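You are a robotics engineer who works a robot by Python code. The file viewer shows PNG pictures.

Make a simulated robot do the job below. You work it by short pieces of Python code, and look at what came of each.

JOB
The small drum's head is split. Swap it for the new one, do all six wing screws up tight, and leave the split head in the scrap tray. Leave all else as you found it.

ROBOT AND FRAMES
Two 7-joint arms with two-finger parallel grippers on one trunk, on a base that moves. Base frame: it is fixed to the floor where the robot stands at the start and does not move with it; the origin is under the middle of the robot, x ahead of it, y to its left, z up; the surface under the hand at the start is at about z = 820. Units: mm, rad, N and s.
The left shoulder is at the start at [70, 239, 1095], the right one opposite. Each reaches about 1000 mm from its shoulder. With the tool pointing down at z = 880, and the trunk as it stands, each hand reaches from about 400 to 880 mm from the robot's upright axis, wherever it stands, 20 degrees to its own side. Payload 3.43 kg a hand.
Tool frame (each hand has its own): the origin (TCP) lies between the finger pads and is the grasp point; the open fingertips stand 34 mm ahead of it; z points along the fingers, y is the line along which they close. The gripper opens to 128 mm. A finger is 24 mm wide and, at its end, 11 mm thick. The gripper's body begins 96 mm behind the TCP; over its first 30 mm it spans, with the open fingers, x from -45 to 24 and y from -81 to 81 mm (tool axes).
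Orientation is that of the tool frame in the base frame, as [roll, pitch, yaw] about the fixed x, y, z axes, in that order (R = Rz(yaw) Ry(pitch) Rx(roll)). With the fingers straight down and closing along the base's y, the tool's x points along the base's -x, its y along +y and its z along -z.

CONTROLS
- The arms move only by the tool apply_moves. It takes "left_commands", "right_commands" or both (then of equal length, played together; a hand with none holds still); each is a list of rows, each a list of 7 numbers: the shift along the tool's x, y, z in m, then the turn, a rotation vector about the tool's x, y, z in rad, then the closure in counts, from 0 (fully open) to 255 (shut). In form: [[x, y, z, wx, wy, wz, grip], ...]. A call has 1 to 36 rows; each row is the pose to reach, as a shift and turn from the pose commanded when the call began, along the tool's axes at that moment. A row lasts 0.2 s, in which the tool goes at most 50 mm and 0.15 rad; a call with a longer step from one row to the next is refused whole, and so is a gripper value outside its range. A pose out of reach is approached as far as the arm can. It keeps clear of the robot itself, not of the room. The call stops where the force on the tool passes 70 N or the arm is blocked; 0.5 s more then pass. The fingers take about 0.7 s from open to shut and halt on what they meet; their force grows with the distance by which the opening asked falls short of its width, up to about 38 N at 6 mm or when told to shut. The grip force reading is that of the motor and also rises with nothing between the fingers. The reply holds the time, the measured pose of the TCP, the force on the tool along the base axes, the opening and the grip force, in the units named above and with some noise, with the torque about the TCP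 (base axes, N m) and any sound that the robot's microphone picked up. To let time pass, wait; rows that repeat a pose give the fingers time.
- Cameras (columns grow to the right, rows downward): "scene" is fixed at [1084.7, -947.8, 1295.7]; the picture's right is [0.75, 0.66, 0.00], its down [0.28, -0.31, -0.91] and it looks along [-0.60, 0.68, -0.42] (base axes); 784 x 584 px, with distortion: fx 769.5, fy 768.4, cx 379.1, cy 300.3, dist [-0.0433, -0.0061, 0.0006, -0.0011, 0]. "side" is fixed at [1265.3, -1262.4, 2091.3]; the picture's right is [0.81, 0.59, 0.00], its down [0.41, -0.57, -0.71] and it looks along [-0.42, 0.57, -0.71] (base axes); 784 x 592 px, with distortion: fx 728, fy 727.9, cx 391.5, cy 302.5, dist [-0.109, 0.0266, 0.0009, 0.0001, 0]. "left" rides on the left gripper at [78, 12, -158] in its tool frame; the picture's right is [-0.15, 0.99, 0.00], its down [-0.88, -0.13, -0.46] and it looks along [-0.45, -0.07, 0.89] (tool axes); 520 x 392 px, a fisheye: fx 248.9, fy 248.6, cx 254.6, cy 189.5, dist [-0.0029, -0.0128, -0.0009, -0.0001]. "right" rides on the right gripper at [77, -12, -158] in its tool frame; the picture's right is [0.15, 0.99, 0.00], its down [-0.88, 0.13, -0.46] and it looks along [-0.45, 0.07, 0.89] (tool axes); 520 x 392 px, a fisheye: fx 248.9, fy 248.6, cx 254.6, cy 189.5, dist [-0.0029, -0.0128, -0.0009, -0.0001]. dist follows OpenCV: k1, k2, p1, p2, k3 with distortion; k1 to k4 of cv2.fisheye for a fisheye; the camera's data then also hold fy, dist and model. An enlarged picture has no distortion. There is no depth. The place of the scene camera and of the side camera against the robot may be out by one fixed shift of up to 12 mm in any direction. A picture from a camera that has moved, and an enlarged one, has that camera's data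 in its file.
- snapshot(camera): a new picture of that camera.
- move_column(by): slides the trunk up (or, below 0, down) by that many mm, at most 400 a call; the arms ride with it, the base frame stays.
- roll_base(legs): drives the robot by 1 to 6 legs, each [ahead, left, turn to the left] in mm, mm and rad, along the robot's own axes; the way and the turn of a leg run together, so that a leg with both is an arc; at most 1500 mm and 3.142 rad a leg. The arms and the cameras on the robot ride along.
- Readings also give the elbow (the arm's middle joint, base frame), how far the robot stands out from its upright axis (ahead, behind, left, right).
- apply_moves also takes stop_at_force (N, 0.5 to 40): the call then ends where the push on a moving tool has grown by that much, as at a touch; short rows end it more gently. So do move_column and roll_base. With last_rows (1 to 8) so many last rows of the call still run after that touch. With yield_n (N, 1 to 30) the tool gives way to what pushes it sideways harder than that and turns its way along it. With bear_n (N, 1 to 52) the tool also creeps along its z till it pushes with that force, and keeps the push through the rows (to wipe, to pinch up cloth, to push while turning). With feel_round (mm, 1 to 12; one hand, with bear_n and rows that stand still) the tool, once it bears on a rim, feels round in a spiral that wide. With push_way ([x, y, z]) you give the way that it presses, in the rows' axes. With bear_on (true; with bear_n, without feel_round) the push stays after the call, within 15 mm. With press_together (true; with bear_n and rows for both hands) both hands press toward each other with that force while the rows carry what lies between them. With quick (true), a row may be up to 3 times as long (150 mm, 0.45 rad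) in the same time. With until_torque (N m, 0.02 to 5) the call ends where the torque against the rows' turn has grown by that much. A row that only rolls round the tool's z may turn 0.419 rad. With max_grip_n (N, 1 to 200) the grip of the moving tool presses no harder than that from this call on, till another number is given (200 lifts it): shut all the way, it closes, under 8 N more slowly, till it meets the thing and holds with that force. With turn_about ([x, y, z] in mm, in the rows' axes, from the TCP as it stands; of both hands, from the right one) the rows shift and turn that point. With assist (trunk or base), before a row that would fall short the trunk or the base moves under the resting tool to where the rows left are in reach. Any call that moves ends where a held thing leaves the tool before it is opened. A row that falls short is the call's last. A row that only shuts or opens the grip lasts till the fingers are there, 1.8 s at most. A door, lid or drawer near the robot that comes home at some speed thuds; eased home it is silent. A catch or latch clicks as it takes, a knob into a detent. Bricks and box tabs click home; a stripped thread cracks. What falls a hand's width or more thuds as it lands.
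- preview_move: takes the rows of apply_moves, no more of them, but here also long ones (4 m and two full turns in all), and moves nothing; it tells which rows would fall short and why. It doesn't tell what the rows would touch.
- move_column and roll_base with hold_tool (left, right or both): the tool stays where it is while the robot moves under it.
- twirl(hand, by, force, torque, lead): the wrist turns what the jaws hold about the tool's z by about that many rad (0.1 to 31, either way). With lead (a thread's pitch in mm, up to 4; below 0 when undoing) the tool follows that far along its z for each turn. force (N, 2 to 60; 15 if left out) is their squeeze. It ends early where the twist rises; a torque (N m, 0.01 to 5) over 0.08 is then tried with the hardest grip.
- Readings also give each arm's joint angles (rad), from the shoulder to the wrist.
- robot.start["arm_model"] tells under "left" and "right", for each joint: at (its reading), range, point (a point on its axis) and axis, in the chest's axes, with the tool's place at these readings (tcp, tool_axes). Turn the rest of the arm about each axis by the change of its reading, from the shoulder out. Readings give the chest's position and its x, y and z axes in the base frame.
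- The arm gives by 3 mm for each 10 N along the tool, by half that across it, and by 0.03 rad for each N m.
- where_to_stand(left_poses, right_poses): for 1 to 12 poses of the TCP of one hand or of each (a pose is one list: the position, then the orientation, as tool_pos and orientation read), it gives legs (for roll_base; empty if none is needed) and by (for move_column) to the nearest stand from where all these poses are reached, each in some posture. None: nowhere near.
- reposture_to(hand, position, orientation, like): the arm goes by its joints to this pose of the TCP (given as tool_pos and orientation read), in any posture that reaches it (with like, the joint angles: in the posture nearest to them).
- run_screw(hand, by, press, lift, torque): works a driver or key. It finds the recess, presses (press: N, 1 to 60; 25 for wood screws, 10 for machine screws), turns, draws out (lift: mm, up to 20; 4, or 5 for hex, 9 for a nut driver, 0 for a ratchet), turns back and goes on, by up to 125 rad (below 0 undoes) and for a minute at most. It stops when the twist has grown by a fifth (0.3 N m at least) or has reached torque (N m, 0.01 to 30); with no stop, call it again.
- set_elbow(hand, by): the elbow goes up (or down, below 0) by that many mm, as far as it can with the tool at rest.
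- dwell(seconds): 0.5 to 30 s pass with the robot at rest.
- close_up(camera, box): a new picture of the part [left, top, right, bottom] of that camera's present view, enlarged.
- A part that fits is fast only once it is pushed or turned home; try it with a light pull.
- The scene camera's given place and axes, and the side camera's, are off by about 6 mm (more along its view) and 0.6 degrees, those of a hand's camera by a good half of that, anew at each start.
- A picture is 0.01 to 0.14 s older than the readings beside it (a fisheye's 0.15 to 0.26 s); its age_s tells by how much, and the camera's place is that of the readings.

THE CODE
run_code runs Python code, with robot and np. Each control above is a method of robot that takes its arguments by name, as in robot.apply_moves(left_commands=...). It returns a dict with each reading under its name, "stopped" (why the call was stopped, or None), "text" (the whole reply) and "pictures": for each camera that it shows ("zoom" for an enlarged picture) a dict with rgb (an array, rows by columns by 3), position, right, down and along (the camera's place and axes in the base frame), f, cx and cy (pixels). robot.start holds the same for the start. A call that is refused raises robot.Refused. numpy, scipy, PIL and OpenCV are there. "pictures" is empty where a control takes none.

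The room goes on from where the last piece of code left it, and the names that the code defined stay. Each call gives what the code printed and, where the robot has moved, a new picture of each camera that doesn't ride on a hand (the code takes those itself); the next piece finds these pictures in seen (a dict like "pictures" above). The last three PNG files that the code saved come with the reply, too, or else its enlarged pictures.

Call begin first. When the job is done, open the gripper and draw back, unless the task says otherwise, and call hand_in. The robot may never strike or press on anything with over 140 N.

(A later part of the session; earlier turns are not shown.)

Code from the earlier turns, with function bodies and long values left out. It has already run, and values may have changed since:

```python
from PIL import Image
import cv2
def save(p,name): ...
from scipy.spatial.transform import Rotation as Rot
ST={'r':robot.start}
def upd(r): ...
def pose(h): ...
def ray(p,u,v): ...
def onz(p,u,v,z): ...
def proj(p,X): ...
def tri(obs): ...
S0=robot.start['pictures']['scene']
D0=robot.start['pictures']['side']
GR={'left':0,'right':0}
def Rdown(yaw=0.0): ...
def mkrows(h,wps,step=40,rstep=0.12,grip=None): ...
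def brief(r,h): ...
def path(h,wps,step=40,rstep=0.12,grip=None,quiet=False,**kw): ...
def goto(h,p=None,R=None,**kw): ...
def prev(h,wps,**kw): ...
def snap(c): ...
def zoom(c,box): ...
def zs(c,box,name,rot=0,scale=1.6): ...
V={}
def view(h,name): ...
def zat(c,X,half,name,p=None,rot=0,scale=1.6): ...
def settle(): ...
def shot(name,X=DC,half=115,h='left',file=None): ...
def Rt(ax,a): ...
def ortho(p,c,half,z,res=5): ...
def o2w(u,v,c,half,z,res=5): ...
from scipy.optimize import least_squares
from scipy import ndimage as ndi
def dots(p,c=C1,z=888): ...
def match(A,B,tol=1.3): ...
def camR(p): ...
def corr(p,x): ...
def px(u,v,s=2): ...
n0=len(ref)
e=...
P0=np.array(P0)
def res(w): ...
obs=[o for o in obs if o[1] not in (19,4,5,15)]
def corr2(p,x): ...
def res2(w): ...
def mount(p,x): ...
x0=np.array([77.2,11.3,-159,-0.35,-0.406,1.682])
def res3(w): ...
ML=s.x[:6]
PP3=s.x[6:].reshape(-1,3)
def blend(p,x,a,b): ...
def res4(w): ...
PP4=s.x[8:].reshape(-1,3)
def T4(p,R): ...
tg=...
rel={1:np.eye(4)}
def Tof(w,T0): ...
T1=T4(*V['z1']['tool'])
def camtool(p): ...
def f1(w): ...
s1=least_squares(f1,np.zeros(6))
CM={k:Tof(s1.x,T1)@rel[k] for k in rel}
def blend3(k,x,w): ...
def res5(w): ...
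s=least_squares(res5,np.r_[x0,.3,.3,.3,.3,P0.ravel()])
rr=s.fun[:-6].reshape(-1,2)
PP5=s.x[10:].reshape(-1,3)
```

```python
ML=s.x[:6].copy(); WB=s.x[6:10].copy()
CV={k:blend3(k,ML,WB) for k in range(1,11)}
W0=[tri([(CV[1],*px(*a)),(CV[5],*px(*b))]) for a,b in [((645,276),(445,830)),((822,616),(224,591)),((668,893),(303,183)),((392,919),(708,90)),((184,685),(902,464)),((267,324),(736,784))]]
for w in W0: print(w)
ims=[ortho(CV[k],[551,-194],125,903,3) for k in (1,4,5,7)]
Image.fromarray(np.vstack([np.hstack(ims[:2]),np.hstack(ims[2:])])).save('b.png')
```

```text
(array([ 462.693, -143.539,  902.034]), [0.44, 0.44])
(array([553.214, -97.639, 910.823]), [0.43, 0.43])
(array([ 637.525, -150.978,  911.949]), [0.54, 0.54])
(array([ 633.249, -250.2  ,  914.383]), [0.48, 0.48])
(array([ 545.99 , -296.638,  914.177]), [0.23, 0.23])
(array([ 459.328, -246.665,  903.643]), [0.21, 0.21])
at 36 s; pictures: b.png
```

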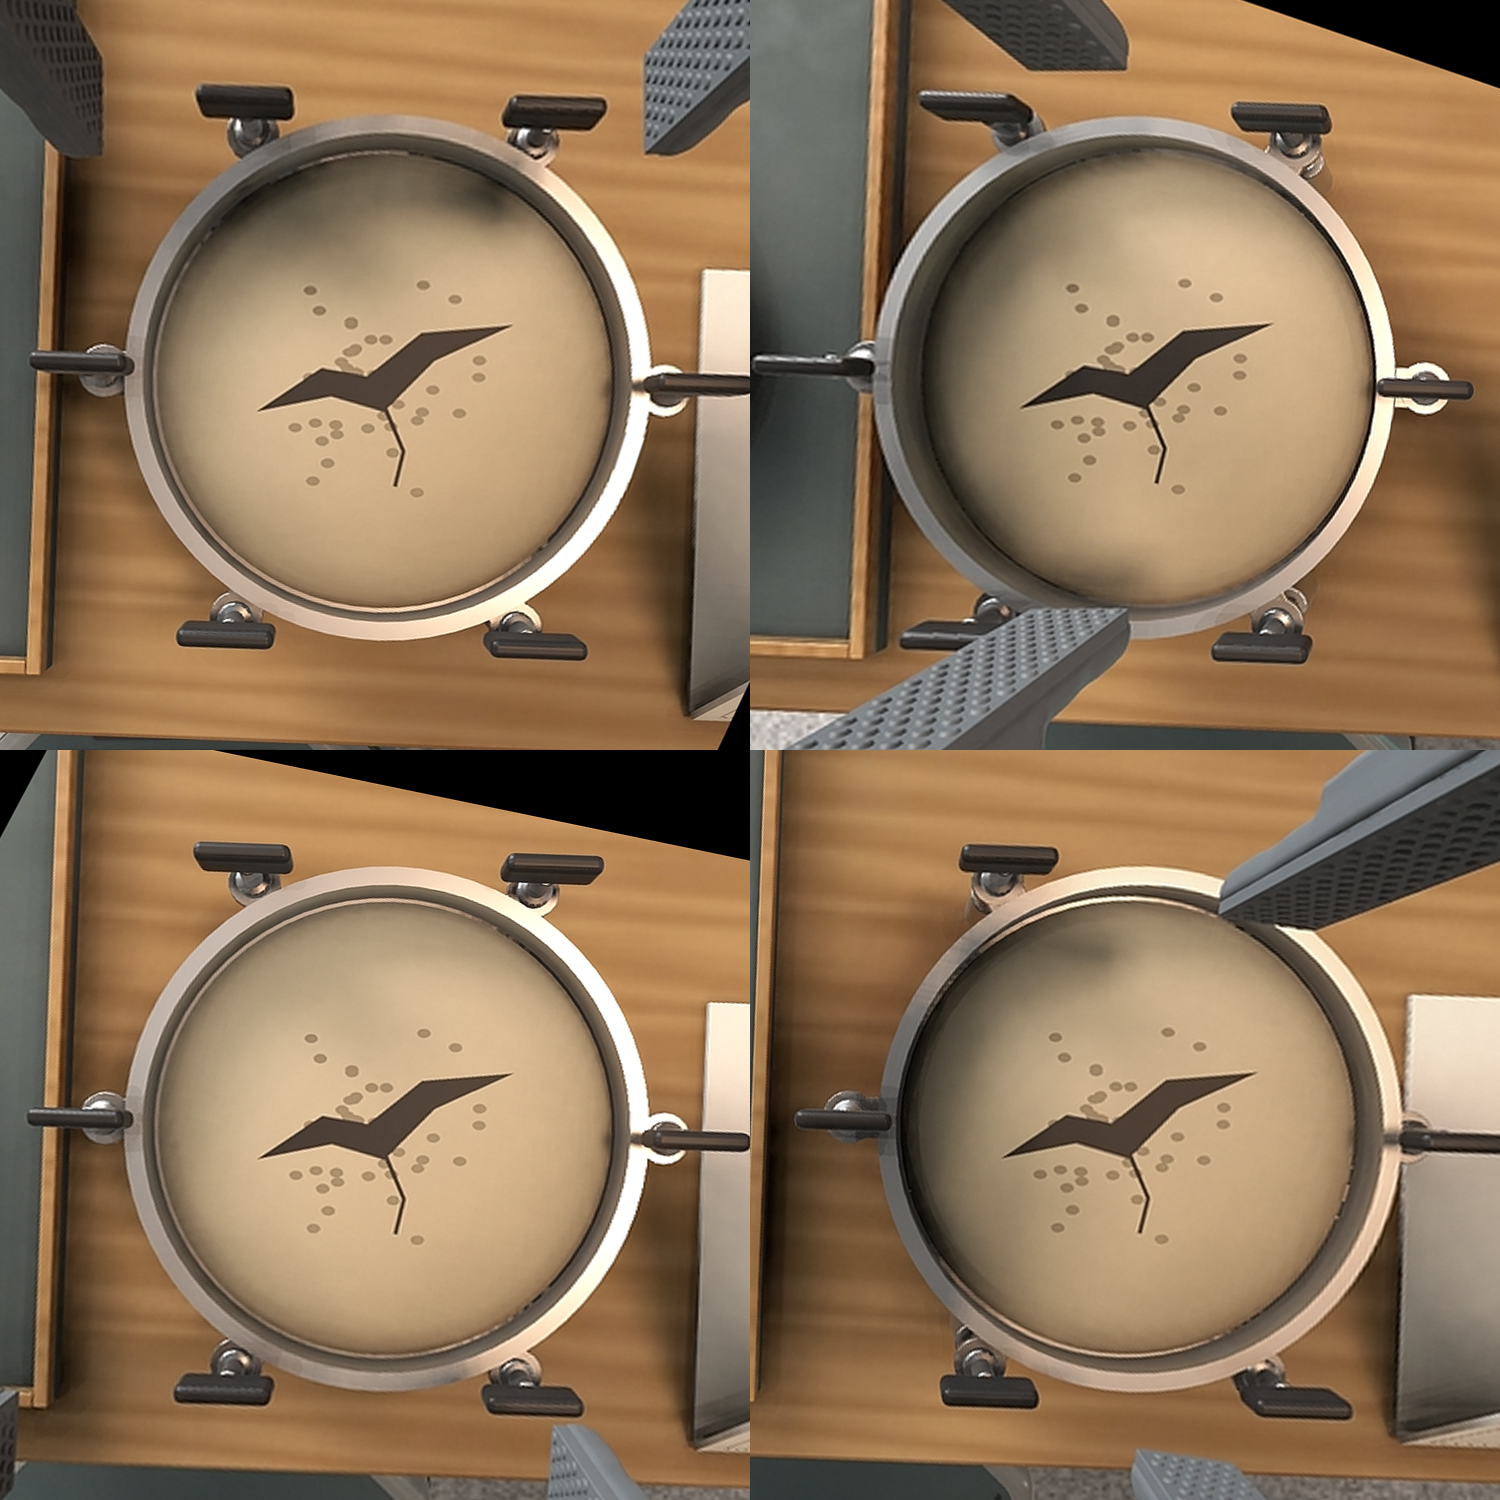

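```python
def wingcen(p,X,thr=None):
    uv=proj(p,X)[0]; g=cv2.cvtColor(p['rgb'],cv2.COLOR_RGB2GRAY)
    up=cv2.resize(p['rgb'],None,fx=4,fy=4,interpolation=cv2.INTER_CUBIC)
    m=(up.max(2)<85).astype(np.uint8)
    m=cv2.morphologyEx(m,cv2.MORPH_CLOSE,np.ones((7,7),np.uint8))
    m=cv2.morphologyEx(m,cv2.MORPH_OPEN,cv2.getStructuringElement(cv2.MORPH_ELLIPSE,(21,21)))
    lab,n=ndi.label(m); u,v=int(uv[0]*4+1.5),int(uv[1]*4+1.5)
    if not(0<=u<m.shape[1] and 0<=v<m.shape[0]): return None
    sub=lab[max(0,v-15):v+15,max(0,u-15):u+15]; l=sub[sub>0]
    if not len(l): return None
    ys,xs=np.nonzero(lab==np.bincount(l).argmax())
    if len(ys)>30000: return None
    return ((xs.mean()-1.5)/4,(ys.mean()-1.5)/4)
WG=[]
for w,_ in W0:
    X=np.array([550,-198,0])+(w-[550,-198,0])*[.96,.96,0]+[0,0,918]
    o=[(CV[k],*c) for k in CV for c in [wingcen(CV[k],X)] if c is not None]
    while True:
        X,e=tri(o)
        if max(e)<0.9 or len(o)<=4: break
        o.pop(int(np.argmax(e)))
    print(X,e); WG.append(X)
WG=np.array(WG); c=WG.mean(0); print(c,np.linalg.norm(WG[:,:2]-c[:2],axis=1),np.degrees(np.arctan2(WG[:,1]-c[1],WG[:,0]-c[0])))
```

```text
[ 467.592 -146.649  915.027] [0.37, 0.15, 0.31, 0.38]
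[ 637.679  -80.002 1138.583] [0.0]
[ 634.458 -153.213  916.325] [0.3, 0.48, 0.29, 0.66, 0.8, 0.47]
[ 631.409 -249.689  916.325] [0.65, 0.11, 0.27, 0.36, 0.18]
[ 545.81  -295.408  915.682] [1.82, 0.2, 0.28, 1.42]
[ 463.886 -243.483  914.031] [0.1, 0.51, 0.48, 0.78, 0.6]
[ 563.472 -194.741  952.662] [107.265 136.644  82.241  87.377 102.205 110.875] [ 153.363   57.107   30.328  -38.967  -99.951 -153.921]
at 36 s; pictures: none, as the robot has not moved
```

```python
ZS1=zs('scene',[355,225,486,323+0],'a.png',scale=1.5)
ZS2=zs('scene',[420,270,551,368],'b.png',scale=1.5)
ZS3=zs('scene',[495,222,640,330],'c.png',scale=1.5)
print(ZS1['f'],ZS2['f'],ZS3['f'])
```

```text
4577.6 4569.6 4113.9
at 36 s; pictures: a.png, b.png, c.png
```

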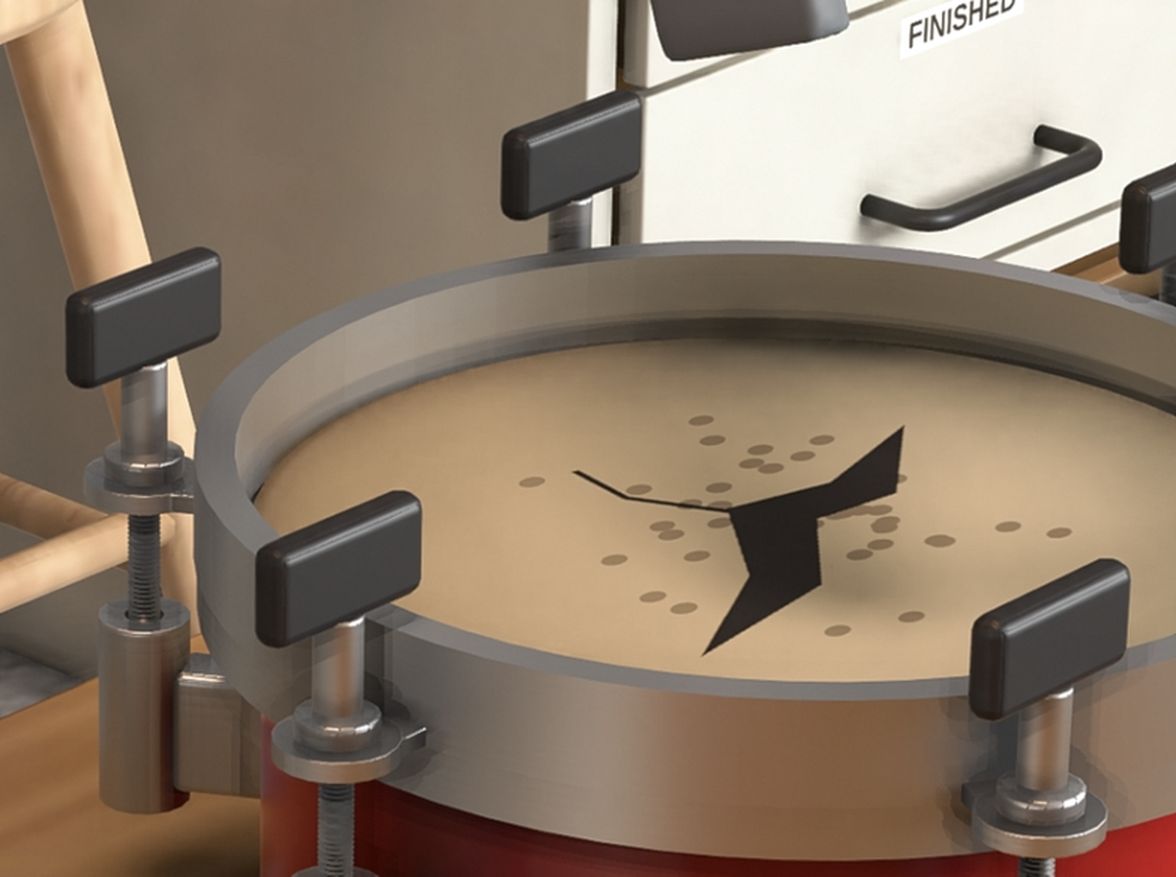

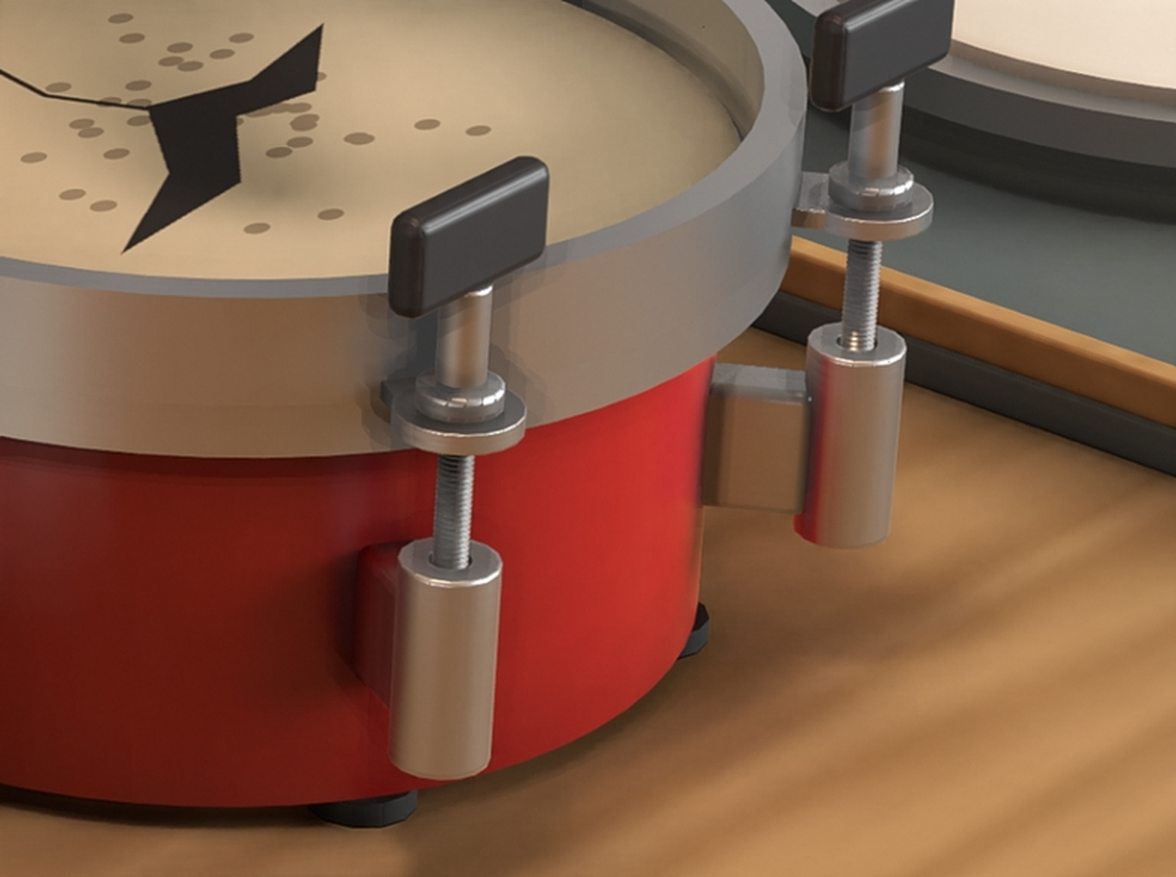

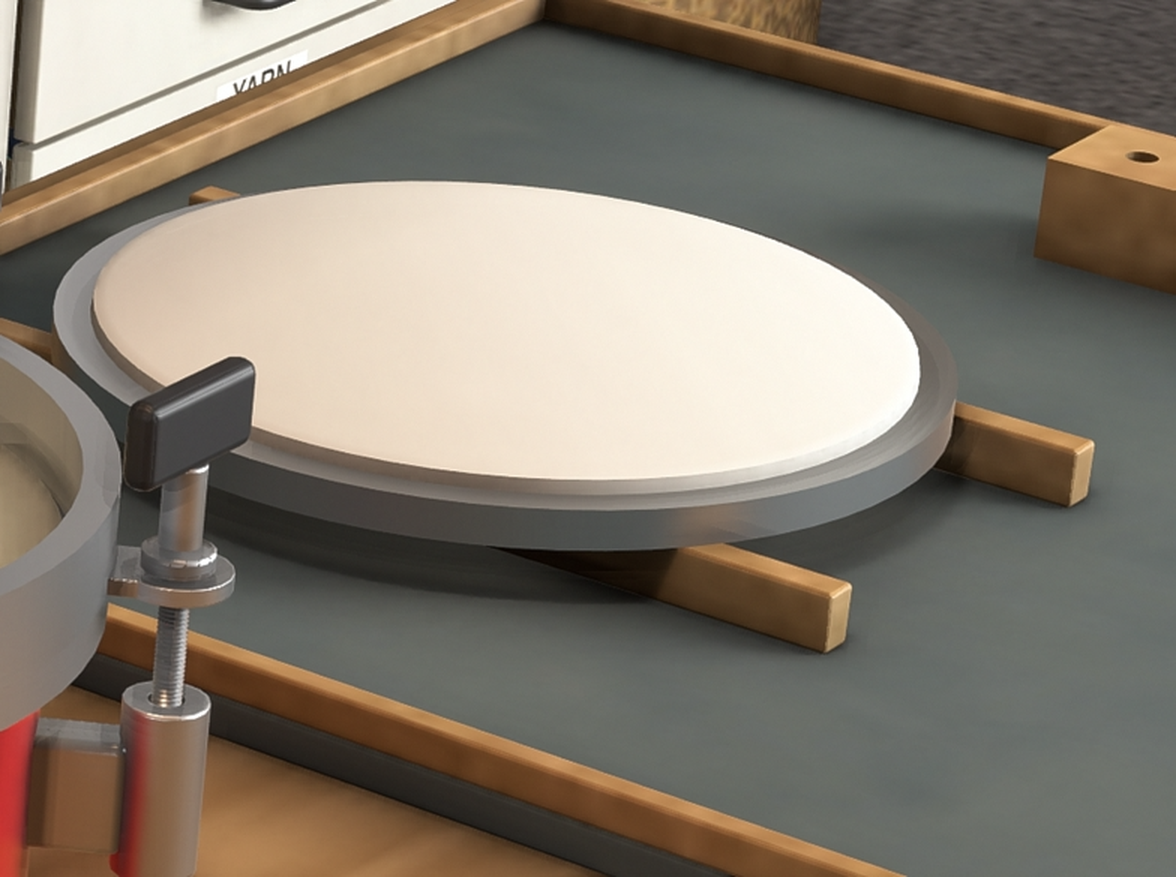

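```python
print(PP5[:19])
SO=[(ZS1,PP5[0],(912,616)),(ZS1,PP5[2],(838,630)),(ZS1,PP5[1],(1058,532)),(ZS1,PP5[3],(1008,526)),(ZS1,PP5[18],(531,482)),(ZS1,PP5[17],(701,420)),(ZS1,PP5[6],(683,608)),(ZS1,PP5[7],(652,596))]
def rs(x):
    out=[]
    for p,X,uv in SO: out+=list(proj(corr(p,x),X)[0]-px(*uv,1.5))
    out+=list((proj(corr(S0,x),PP5[20])[0]-[402.3,389.5])*3)
    return np.r_[out,x[:3]/7,x[3:]/0.01]
s=least_squares(rs,np.zeros(6)); XS=s.x; print(XS,s.fun)
Z1=corr(ZS1,XS); Z2=corr(ZS2,XS); Z3=corr(ZS3,XS)
for i,(p,uv) in {5:(Z1,(143,317)),4:(Z1,(339,568)),3:(Z1,(1050,638)),0:(Z1,(571,156)),2:(Z3,(190,424))}.items():
    o,d=ray(p,*px(*uv,1.5)); t=((WG[i]-o)[:2]@d[:2])/(d[:2]@d[:2]); print(i,o+t*d,WG[i])
def zon(p,uv,xy,sc=1.5):
    o,d=ray(p,*px(*uv,sc)); t=((np.array(xy[:2])-o[:2])@d[:2])/(d[:2]@d[:2]); return o+t*d
for n,uv in [('wing top',(471,190)),('wing c',(469,236)),('collar top',(460,388)),('ear top',(459,413)),('ear bottom',(459,427)),('lug top',(450,562)),('lug bottom',(440,757))]:
    print(n,zon(Z2,uv,WG[3]))
print('mm per px',np.linalg.norm(WG[3]-Z2['position'])/Z2['f']/1.5)
```

```text
[[   582.413   -211.37     894.805]
 [   580.636   -172.631    894.797]
 [   577.498   -222.23     894.816]
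 [   573.741   -175.734    894.8  ]
 [-10309.63  -11226.785  -2051.693]
 [ -8095.633 -19960.864 -14782.379]
 [   556.541   -230.514    894.826]
 [   550.767   -230.294    894.855]
 [   546.484   -214.579    894.809]
 [   541.304   -203.191    894.822]
 [   538.454   -223.663    894.806]
 [   535.205   -174.327    894.77 ]
 [   533.626   -167.396    894.746]
 [   533.306   -192.337    894.77 ]
 [   529.026   -176.615    894.75 ]
 [  3391.008  -2565.514 -12707.934]
 [   521.429   -178.503    894.756]
 [   515.326   -173.436    894.739]
 [   511.355   -209.124    894.772]]
[ 9.928  6.11  -2.481  0.004 -0.001 -0.006] [-0.623  0.185 -0.471  0.001  0.314  0.385 -0.432  0.19   0.322 -0.544 -0.478  0.038  0.553 -0.479  0.521 -0.247  0.595  0.903  1.418  0.873 -0.354  0.387
 -0.056 -0.552]
5 [ 464.401 -243.019  918.329] [ 463.886 -243.483  914.031]
4 [ 546.568 -294.768  918.818] [ 545.81  -295.408  915.682]
3 [ 631.608 -249.556  918.931] [ 631.409 -249.689  916.325]
0 [ 467.864 -146.436  918.054] [ 467.592 -146.649  915.027]
2 [ 635.057 -152.865  918.513] [ 634.458 -153.213  916.325]
wing top [ 631.567 -249.583  925.471]
wing c [ 631.653 -249.527  918.813]
collar top [ 631.674 -249.512  896.499]
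ear top [ 631.731 -249.475  892.79 ]
ear bottom [ 631.824 -249.412  890.713]
lug top [ 631.733 -249.473  870.394]
lug bottom [ 631.937 -249.337  840.408]
mm per px 0.13363520119075617
at 36 s; pictures: none, as the robot has not moved
```

```python
CMD={'left':CM[10].copy(),'right':T4(*pose('right'))}; VAR={'left':0.15,'right':0.8}
def meas(h): 
    r=ST['r']; return T4(np.array(r[h+'_tool_pos'],float),Rot.from_euler('xyz',r[h+'_orientation']).as_matrix())
def mixT(A,B,a,b=None):
    b=a if b is None else b
    return T4(A[:3,3]+a*(B[:3,3]-A[:3,3]),A[:3,:3]@Rot.from_rotvec(b*Rot.from_matrix(A[:3,:3].T@B[:3,:3]).as_rotvec()).as_matrix())
def resync(h): CMD[h]=meas(h); VAR[h]=0.8
def fuse(h):
    M=meas(h); e=np.linalg.norm(M[:3,3]-CMD[h][:3,3]); ea=np.linalg.norm(Rot.from_matrix(M[:3,:3].T@CMD[h][:3,:3]).as_rotvec())
    F=np.linalg.norm(ST['r'][h+'_contact_force'])
    if F>4: return
    if e>5 or ea>0.03: print('  !! resync',h,round(e,1),round(ea,3)); resync(h); return
    VAR[h]+=0.02; k=VAR[h]/(VAR[h]+0.9); CMD[h]=mixT(CMD[h],M,k,k*0.6); VAR[h]*=1-k
def pose(h): return CMD[h][:3,3].copy(),CMD[h][:3,:3].copy()
def rowT(row): return T4(np.array(row[:3])*1000,Rot.from_rotvec(row[3:6]).as_matrix())
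def run(rows,quiet=False,sync=False,**kw):
    r=upd(robot.apply_moves(**{h+'_commands':v for h,v in rows.items()},**kw))
    for h,v in rows.items():
        GR[h]=v[-1][6]
        if r['stopped'] or sync: resync(h)
        else: CMD[h]=CMD[h]@rowT(v[-1]); fuse(h)
        if not quiet or r['stopped']: brief(r,h)
    return r
def path(h,wps,step=40,rstep=0.12,grip=None,quiet=False,hold=0,**kw):
    rows=mkrows(h,wps,step,rstep,grip); rows+=[rows[-1]]*hold
    assert len(rows)<=36,len(rows)
    return run({h:rows},quiet,**kw)
def brief(r,h):
    print(h[0],'t',r['clock'],'pos',r[h+'_tool_pos'],'ori',r[h+'_orientation'],'F',r.get(h+'_mean force',r[h+'_contact_force']),'T',r[h+'_torque'],'w',r[h+'_grip_width'],'gf',r[h+'_gripper_force'],'j7',r[h+'_joint angles'][6],'elb',r[h+'_elbow'],'STOP:'+str(r['stopped']) if r['stopped'] else '')
    extra=[l for l in r['text'].split('\n') if not any(l.startswith(k) for k in ['clock','left_','right_','trunk travel','robot x','stands out','chest ','left joints allow','right joints allow'])]
    if extra: print('   ',' | '.join(extra))
MT={'left':ML}; MN={'left':x0}
def cal(p,h):
    T=CMD[h]; M=meas(h); xn=MN[h]
    tR2=camR(p)@Rot.from_rotvec(xn[3:]).as_matrix().T; tp2=np.array(p['position'])-tR2@xn[:3]
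    c=T[:3,3]; q=dict(p); q['raw']=(T.copy(),M,T4(tp2,tR2))
    q['tool']=(c+0.25*(M[:3,3]-c)+0.1*(tp2-c),mixT(T,T4(tp2,tR2),0,0.55)[:3,:3])
    return mount(q,MT[h])
def look(X,half=60,name=None,h='left',scale=2,rot=0):
    p=cal(snap(h),h); u,v=proj(p,X)[0]
    u=min(max(u,half),520-half); v=min(max(v,half),392-half) if half<196 else 196
    z=cal(zoom(h,[u-half,max(0,v-half),u+half,min(392,v+half)]),h)
    if name:
        im=Image.fromarray(z['rgb']); im=im.rotate(rot) if rot else im
        im.resize((int(im.width*scale),int(im.height*scale)),Image.LANCZOS).save(name)
    return z
path('left',[([600,-60,1020],Rdown(0))]); settle()
A1=look([555,75,845],80); B1=look([565,-345,1060],70,'a.png')
path('left',[([640,80,980],Rdown(0))]); settle()
A2=look([555,75,845],100); A3=look([700,245,850],100)
path('left',[([760,200,960],Rdown(0))]); settle()
A4=look([750,245,850],130,'b.png')
save({'rgb':np.hstack([ortho(A2,[555,75],125,845,3),ortho(A1,[555,75],125,845,3)])},'c.png')
```

```text
l t 37.9 pos [599.4, -61.4, 1021.1] ori [-3.138, -0.002, 3.14] F [0.6, -0.1, 0.2] T [0.0, -0.02, -0.01] w 128.0 gf 0.0 j7 -1.824 elb [483.2, 258.9, 1211.7] 
l t 39.8 pos [640.7, 79.7, 979.0] ori [-3.138, 0.0, 3.14] F [-0.5, 0.5, -0.1] T [0.04, -0.02, 0.01] w 128.0 gf 0.1 j7 -1.998 elb [469.8, 373.7, 1180.0] 
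l t 41.9 pos [759.6, 201.2, 959.7] ori [-3.138, -0.002, 3.14] F [-0.5, -0.5, -0.5] T [-0.02, -0.01, 0.02] w 128.0 gf 0.0 j7 -2.489 elb [472.3, 378.7, 1156.6]
at 42 s; pictures: scene, side, a.png, b.png, c.png
```

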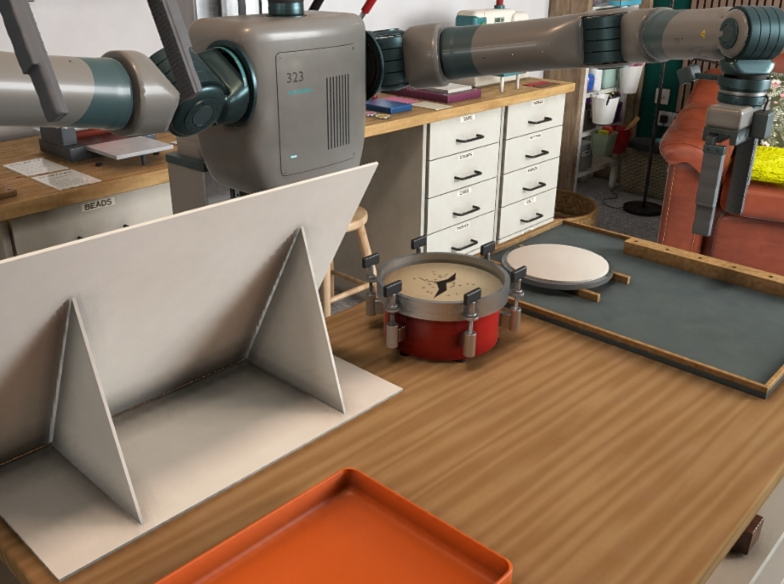

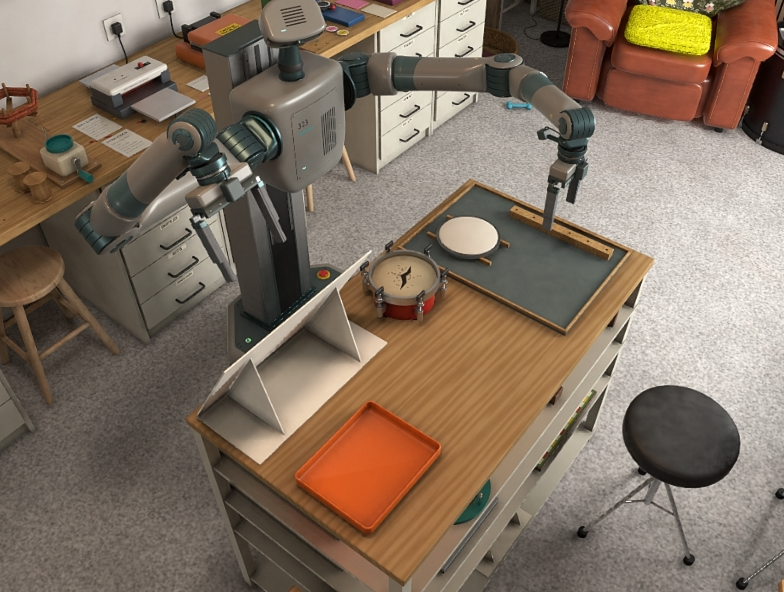

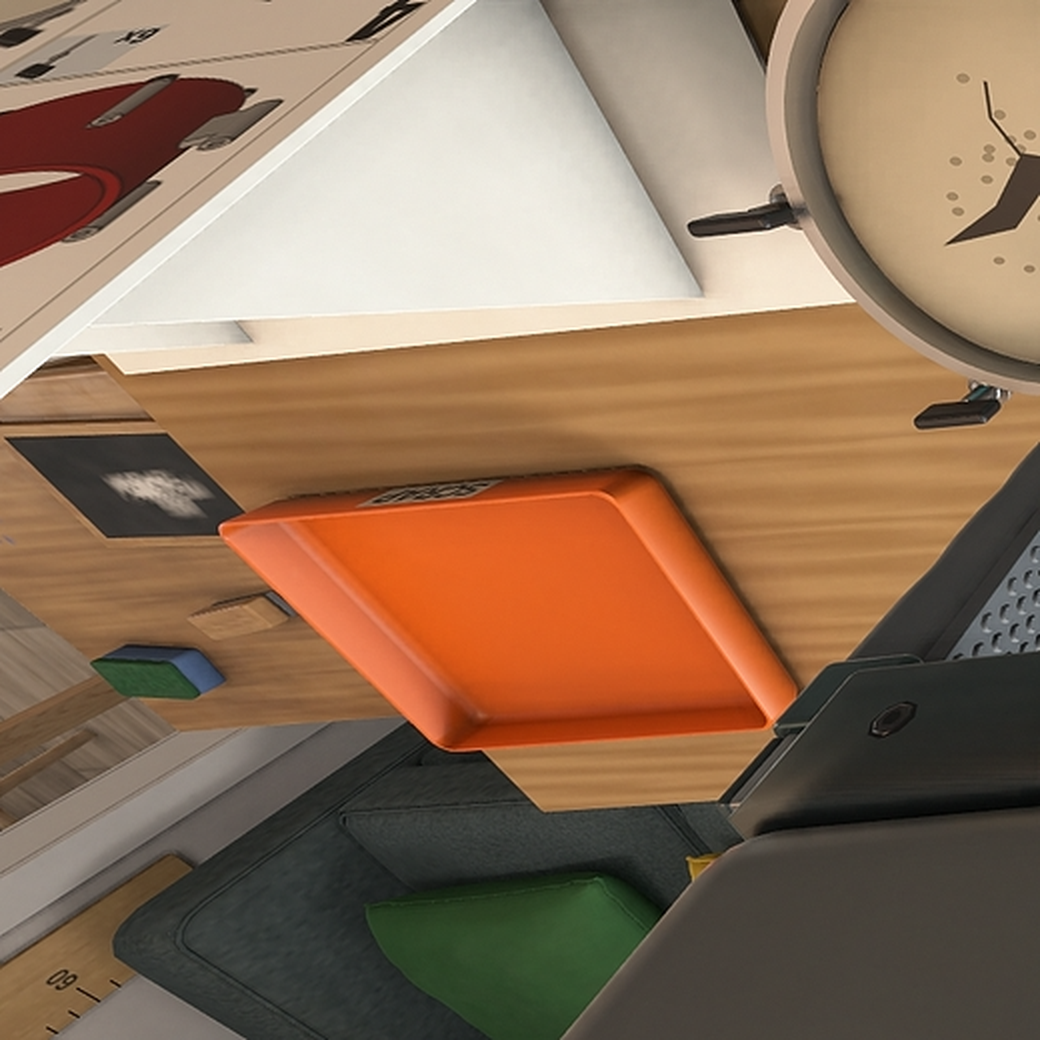

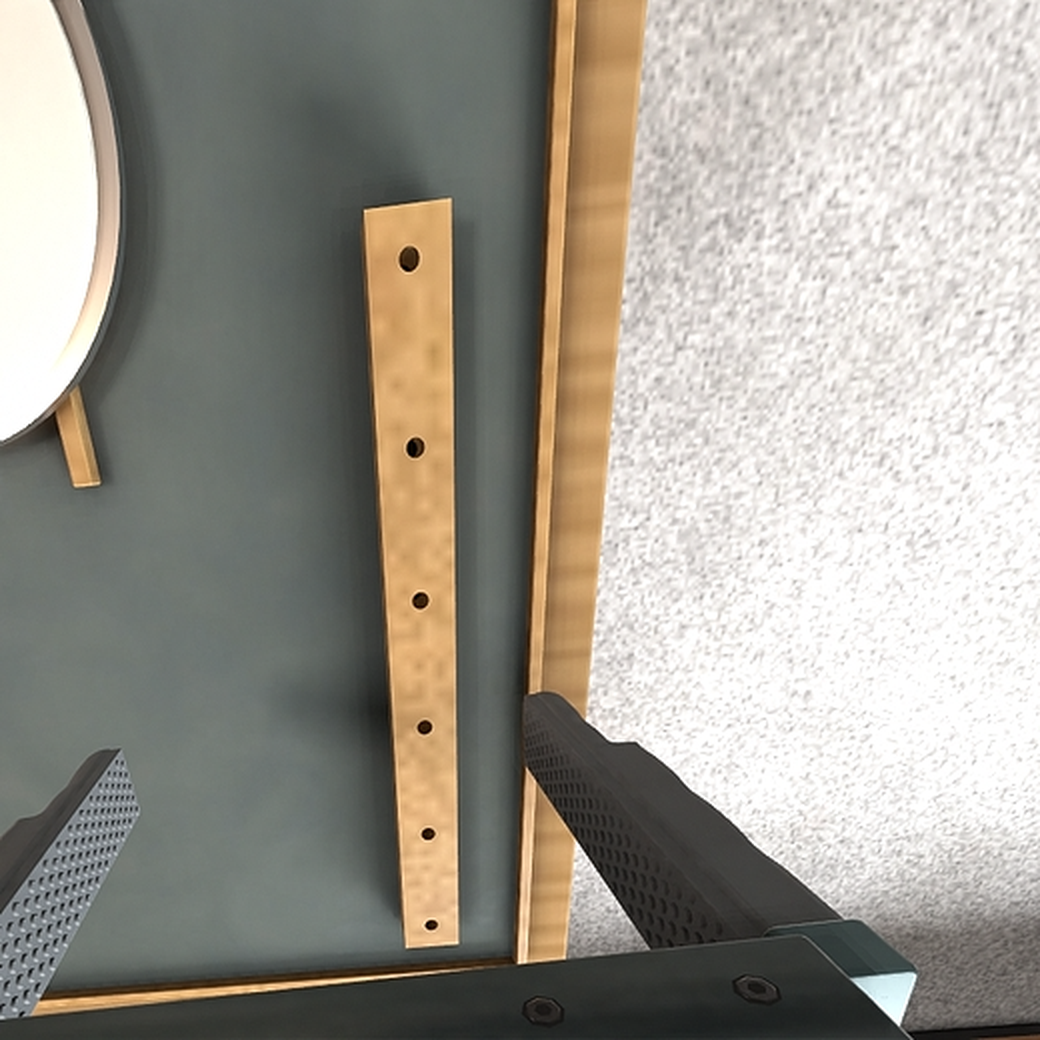

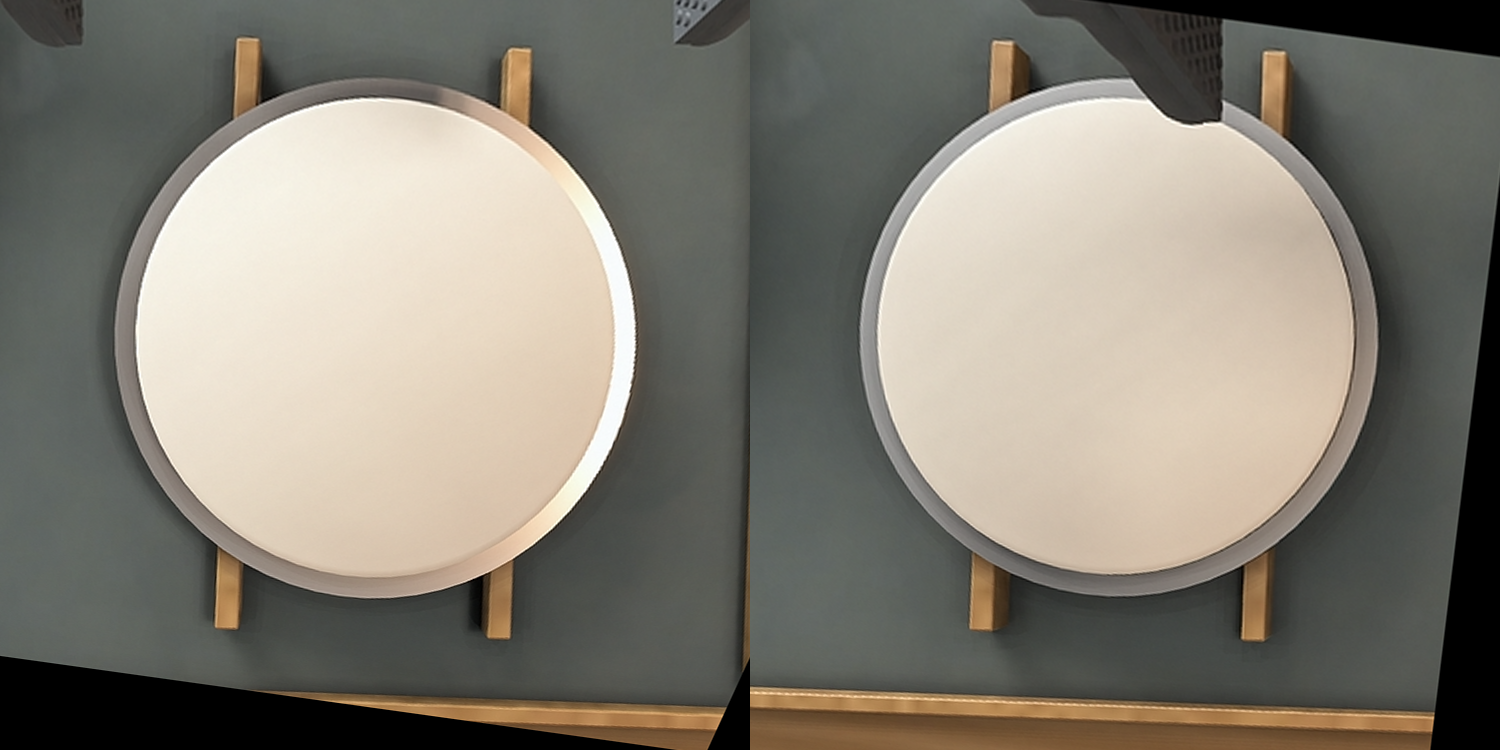

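```python
def darkblob(p,uv,rad=10,frac=0.5):
    g=cv2.cvtColor(p['rgb'],cv2.COLOR_RGB2GRAY).astype(float); u,v=int(round(uv[0])),int(round(uv[1]))
    sub=g[v-rad:v+rad+1,u-rad:u+rad+1]; bg=np.median(sub); m=sub<sub.min()+(bg-sub.min())*frac
    lab,n=ndi.label(m); l=lab.ravel()[sub.argmin()]; mm=ndi.binary_fill_holes(lab==l); ys,xs=np.nonzero(mm)
    return (u-rad+xs.mean(),v-rad+ys.mean(),len(ys))
SC=corr(S0,XS)
HB=[]
for uv in [(409,258),(415,447),(420,600),(424.5,727),(428,833),(431,925)]:
    a=darkblob(A4,px(*uv),8,0.6); X=onz(A4,a[0],a[1],853)
    b=proj(A3,X)[0]
    try:
        b=darkblob(A3,b,7,0.6); X,e=tri([(A4,*a[:2]),(A3,*b[:2])]); print(X,e,a[2],b[2])
    except Exception as ex: print(X,'one view')
    HB.append(X)
print('tray',tri([(B1,*px(607,490)),(SC,349,468)]),tri([(B1,*px(770,725)),(SC,512,566)]),onz(B1,*px(220,528),848),onz(B1,*px(448,750),848))
o,d=ray(SC,377,162); print('board top',[o+d*(y-o[1])/d[1] for y in (-340,-345)])
print('slat end', tri([(A2,*proj(A2,o2w(515,48,[555,75],125,845,3))[0]),(Z3,*px(842,590,1.5))]))
print(onz(SC,769,397,820), onz(CV[5],*px(290,875),835), onz(CV[7],*px(170,298),835))
zs('scene',[670,0,784,240],'a.png',scale=1.5)
```

```text
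[619.17  248.592 850.526] [0.54, 0.54] 99 67
[674.189 246.434 850.789] [0.54, 0.54] 71 52
[731.563 240.701 854.502] [4.04, 4.04] 54 1
[779.812 239.858 864.404] [1.22, 1.22] 39 9
[830.8   237.627 867.241] [1.55, 1.55] 33 26
[884.392 236.025 865.363] [1.93, 1.93] 26 37
tray (array([ 681.568, -515.991,  844.789]), [0.55, 0.55]) (array([ 867.918, -523.964,  845.861]), [0.44, 0.44]) [ 673.466 -744.626  848.   ] [ 858.751 -750.506  848.   ]
board top [array([ 560.569, -340.   , 1085.125]), array([ 564.989, -345.   , 1086.828])]
slat end (array([666.128,  27.053, 839.284]), [0.28, 0.28])
[935.79  -67.716 820.   ] [433.081 -57.991 835.   ] [434.324 -52.841 835.   ]
at 42 s; pictures: a.png
```

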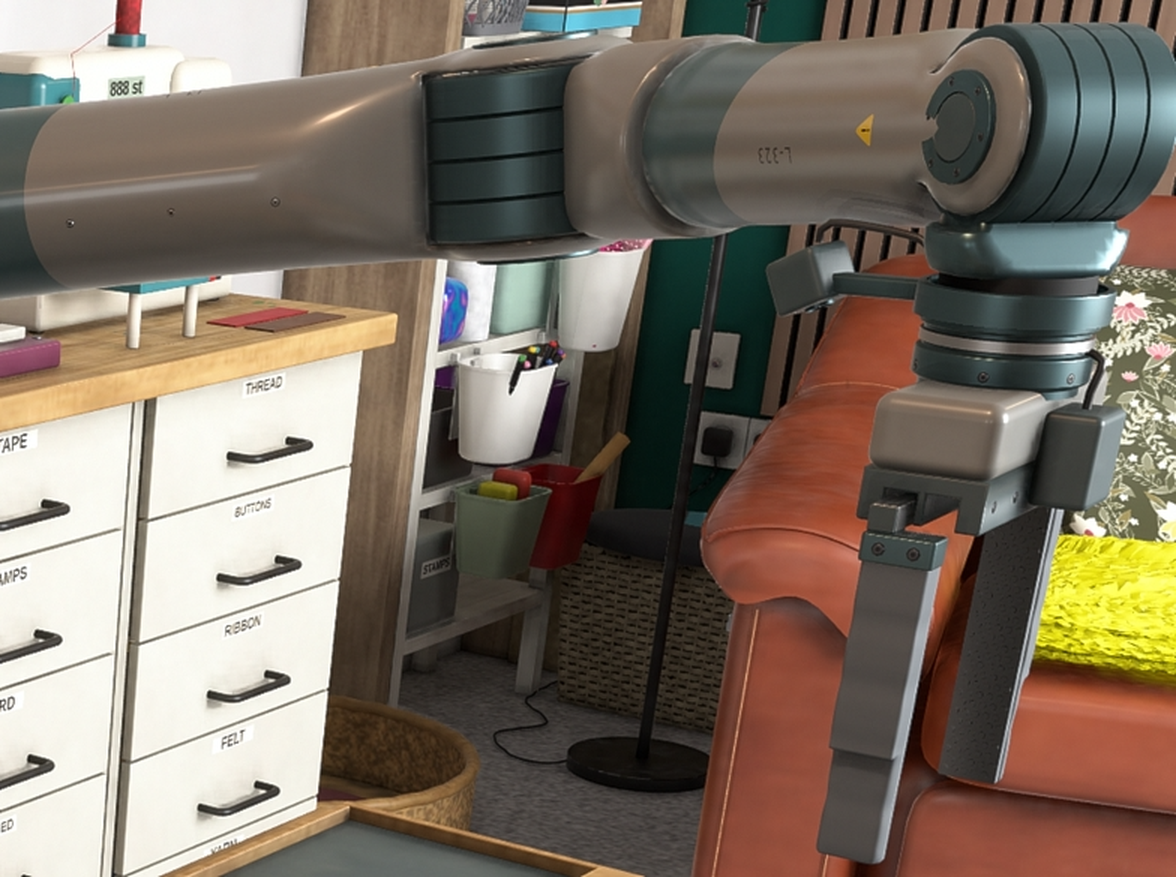

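```python
def fitcirc(obs,c0,r0,z0,fixc=False):
    def f(w):
        c=c0 if fixc else w[2:4]
        return [np.linalg.norm(onz(p,u,v,w[1])[:2]-c)-w[0] for p,u,v in obs]
    s=least_squares(f,[r0,z0,*c0]); return s.x,s.fun
P15=lambda p,l:[(p,*px(u,v,1.5)) for u,v in l]
DC0=np.array([549.5,-198.0])
print('hoop outer top',fitcirc(P15(Z2,[(0,277),(230,296),(600,268),(806,100)])+P15(Z1,[(720,240),(195,445),(860,699),(400,281)]),DC0,87,903))
print('hoop inner top',fitcirc(P15(Z2,[(230,279),(763,85)])+P15(Z1,[(720,254),(235,455),(860,681)]),DC0,81,903))
print('bottom of rim',[zon(Z2,(230,458),onz(Z2,*px(230,296,1.5),903))])
print('shell',np.linalg.norm(zon(Z2,(704,505),DC0)[:2]-DC0),np.linalg.norm(zon(Z1,(261,790),DC0)[:2]-DC0))
# new head
print('new rim top',fitcirc(P15(Z3,[(53,310),(958,385),(620,510),(300,467)])+[(A2,*proj(A2,o2w(u,v,[555,75],125,845,3))[0]) for u,v in [(115,338),(636,338),(375,78),(375,598)]],np.array([567,75]),87,846))
print('new film',fitcirc(P15(Z3,[(92,300),(919,360),(600,480),(420,181)])+[(A2,*proj(A2,o2w(u,v,[555,75],125,845,3))[0]) for u,v in [(136,338),(614,338),(375,98),(375,577)]],np.array([567,75]),79,850))
print('rim h',zon(Z3,(620,550),onz(Z3,*px(620,510,1.5),847)), 'slat',zon(Z3,(838,650),[666,27]),zon(Z3,(842,590),[666,27]))
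# gripper rail in tool frame
q=dict(V['v1']); q['tool']=(np.zeros(3),np.eye(3)); q=mount(q,ML)
for uv in [(100,263),(420,231),(88,275),(432,243),(178,171),(332,151)]: print(uv,onz(q,*uv,-96),onz(q,*uv,34))
def ov(p,c,half,z,res,name,step=50):
    im=ortho(p,c,half,z,res).copy(); 
    for x in range(int((c[0]-half)//step+1)*step,int(c[0]+half),step):
        v=int((c[0]-x+half)*res); cv2.line(im,(0,v),(im.shape[1],v),(0,255,255),1); cv2.putText(im,str(x),(2,v-2),0,0.4,(255,255,0),1)
    for y in range(int((c[1]-half)//step+1)*step,int(c[1]+half),step):
        u=int((c[1]-y+half)*res); cv2.line(im,(u,0),(u,im.shape[0]),(0,255,255),1); cv2.putText(im,str(y),(u+2,12),0,0.4,(255,255,0),1)
    if name: Image.fromarray(im).save(name)
    return im
ov(D0,[200,-150],700,245,0.7,'a.png',100)
save(V['v9'],'b.png')
```

```text
hoop outer top (array([   0.   , 1291.189, 1095.336, -944.873]), array([ 0., -0.,  0., -0., -0., -0., -0.,  0.]))
hoop inner top (array([   0.03 , 1291.047, 1095.134, -944.597]), array([ 0.,  0., -0.,  0., -0.]))
bottom of rim [array([ 600.137, -257.432,  878.626])]
shell 76.65254224493684 75.82628006713352
new rim top (array([ 85.718, 848.691, 568.045,  75.402]), array([-0.559,  0.753,  1.365, -1.396, -0.471,  0.559, -1.119,  0.867]))
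new film (array([ 78.277, 850.798, 567.825,  75.529]), array([-0.646,  0.859,  0.084,  0.019, -0.512,  0.195, -0.673,  0.675]))
rim h [627.653  16.928 839.151] slat [667.031  27.454 827.579] [666.376  27.166 839.349]
(100, 263) [ 21.84  -65.384 -96.   ] [ -95.88 -215.92   34.  ]
(420, 231) [ 21.179  70.719 -96.   ] [-97.828 184.77   34.   ]
(88, 275) [ 13.545 -79.084 -96.   ] [-120.302 -256.254   34.   ]
(432, 243) [ 12.402  80.288 -96.   ] [-123.666  212.941   34.   ]
(178, 171) [ 58.054 -14.582 -96.   ] [ 10.734 -66.357  34.   ]
(332, 151) [ 58.148  31.334 -96.   ] [11.01  68.821 34.   ]
at 42 s; pictures: a.png, b.png
```

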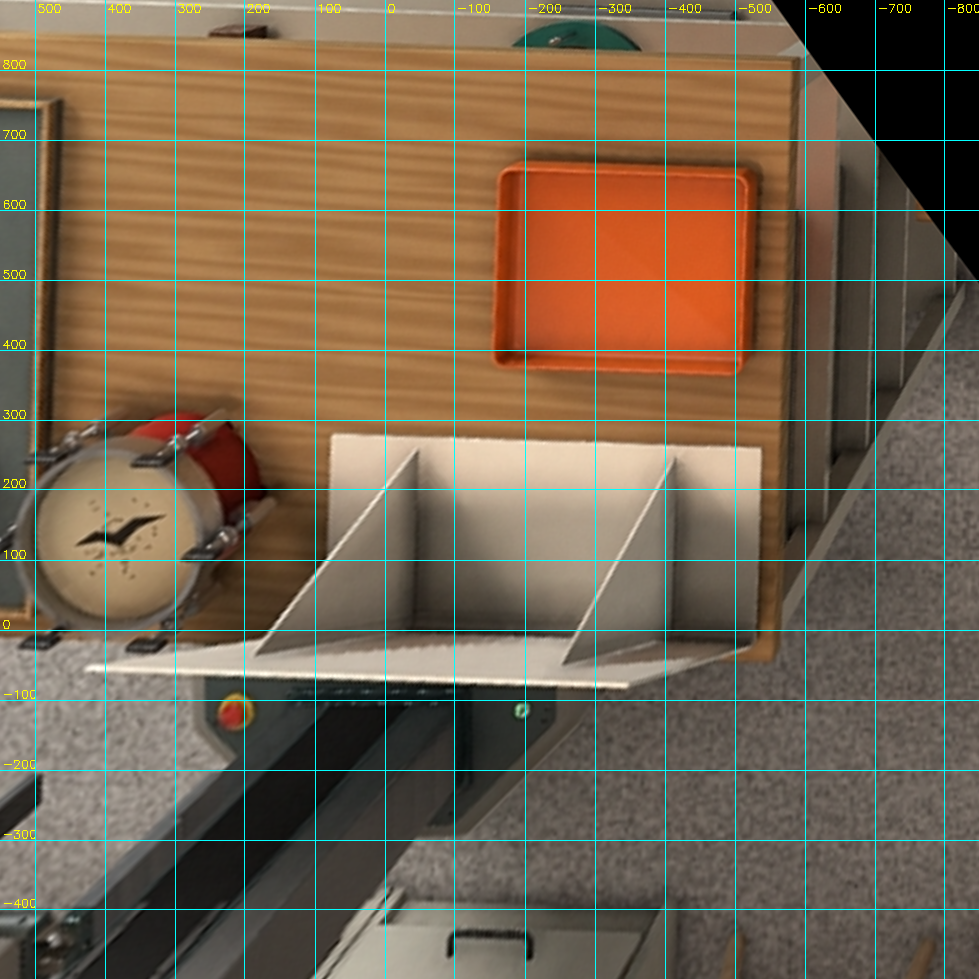

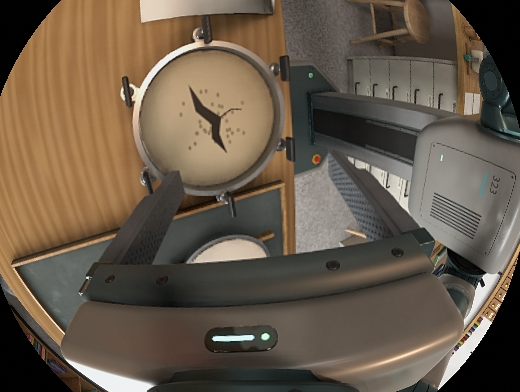

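```python
def circ(c,r,z,n=120):
    a=np.linspace(0,2*np.pi,n); return np.stack([c[0]+r*np.cos(a),c[1]+r*np.sin(a),np.full(n,z,float)],1)
def draw(p,curves,name=None,scale=2,cols=None,pts=False):
    im=cv2.resize(p['rgb'],None,fx=scale,fy=scale,interpolation=cv2.INTER_CUBIC)
    cols=cols or [(0,255,0),(255,0,255),(0,255,255),(255,255,0)]
    for i,c in enumerate(curves):
        uv=(proj(p,c)+0.5)*scale-0.5
        if pts or len(uv)==1:
            for q in uv: cv2.circle(im,(int(q[0]*16),int(q[1]*16)),14,cols[i%len(cols)],-1,cv2.LINE_AA,4)
        else: cv2.polylines(im,[(uv*16).astype(np.int32)],False,cols[i%len(cols)],1,cv2.LINE_AA,4)
    if name: Image.fromarray(im).save(name)
    return im
o1=P15(Z2,[(0,277),(230,296),(806,100)])+P15(Z1,[(720,240),(195,445),(860,699)])
o1+=[(CV[1],*px(u,v)) for u,v in [(495,299),(220,595),(776,595),(510,901)]]+[(CV[5],*px(u,v)) for u,v in [(550,139),(257,490),(845,470),(560,806)]]
print('hoop outer top',fitcirc(o1,DC0,87,903))
o2=P15(Z2,[(230,279),(763,85)])+P15(Z1,[(720,254),(235,455),(860,681)])+[(CV[1],*px(u,v)) for u,v in [(495,329),(243,600),(756,600),(510,884)]]+[(CV[5],*px(u,v)) for u,v in [(550,171),(279,490),(820,470),(560,791)]]
print('hoop inner top',fitcirc(o2,DC0,81,903))
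def lugs(c,a0,r=96.8): return np.array([[c[0]+r*np.cos(a0+k*np.pi/3),c[1]+r*np.sin(a0+k*np.pi/3)] for k in range(6)])
L=lugs(DC0,np.radians(27.8))
cv=[circ(DC0,87,903),circ(DC0,81,903),circ(DC0,87,879)]
draw(Z2,cv+[circ(l,9,893,24) for l in L]+[circ(l,7,870.4,24) for l in L],'a.png',1.5,pts=True)
draw(CV[5],cv[:2]+[circ(l,9,893,24) for l in L]+[np.array([[*l,925.5]]) for l in L],'b.png',2,pts=True)
```

```text
hoop outer top (array([  86.481,  906.456,  549.448, -197.39 ]), array([ 0.587, -0.444, -0.082, -0.418, -0.272, -0.502,  0.815,  0.213,  0.934,  0.089,  0.18 , -0.493,  0.223, -0.828]))
hoop inner top (array([  80.299,  906.207,  549.226, -197.033]), array([ 0.109, -0.145, -0.082,  0.174, -0.227,  0.366, -0.232,  0.656, -0.024,  0.732, -0.889, -0.242, -0.196]))
at 42 s; pictures: a.png, b.png
```

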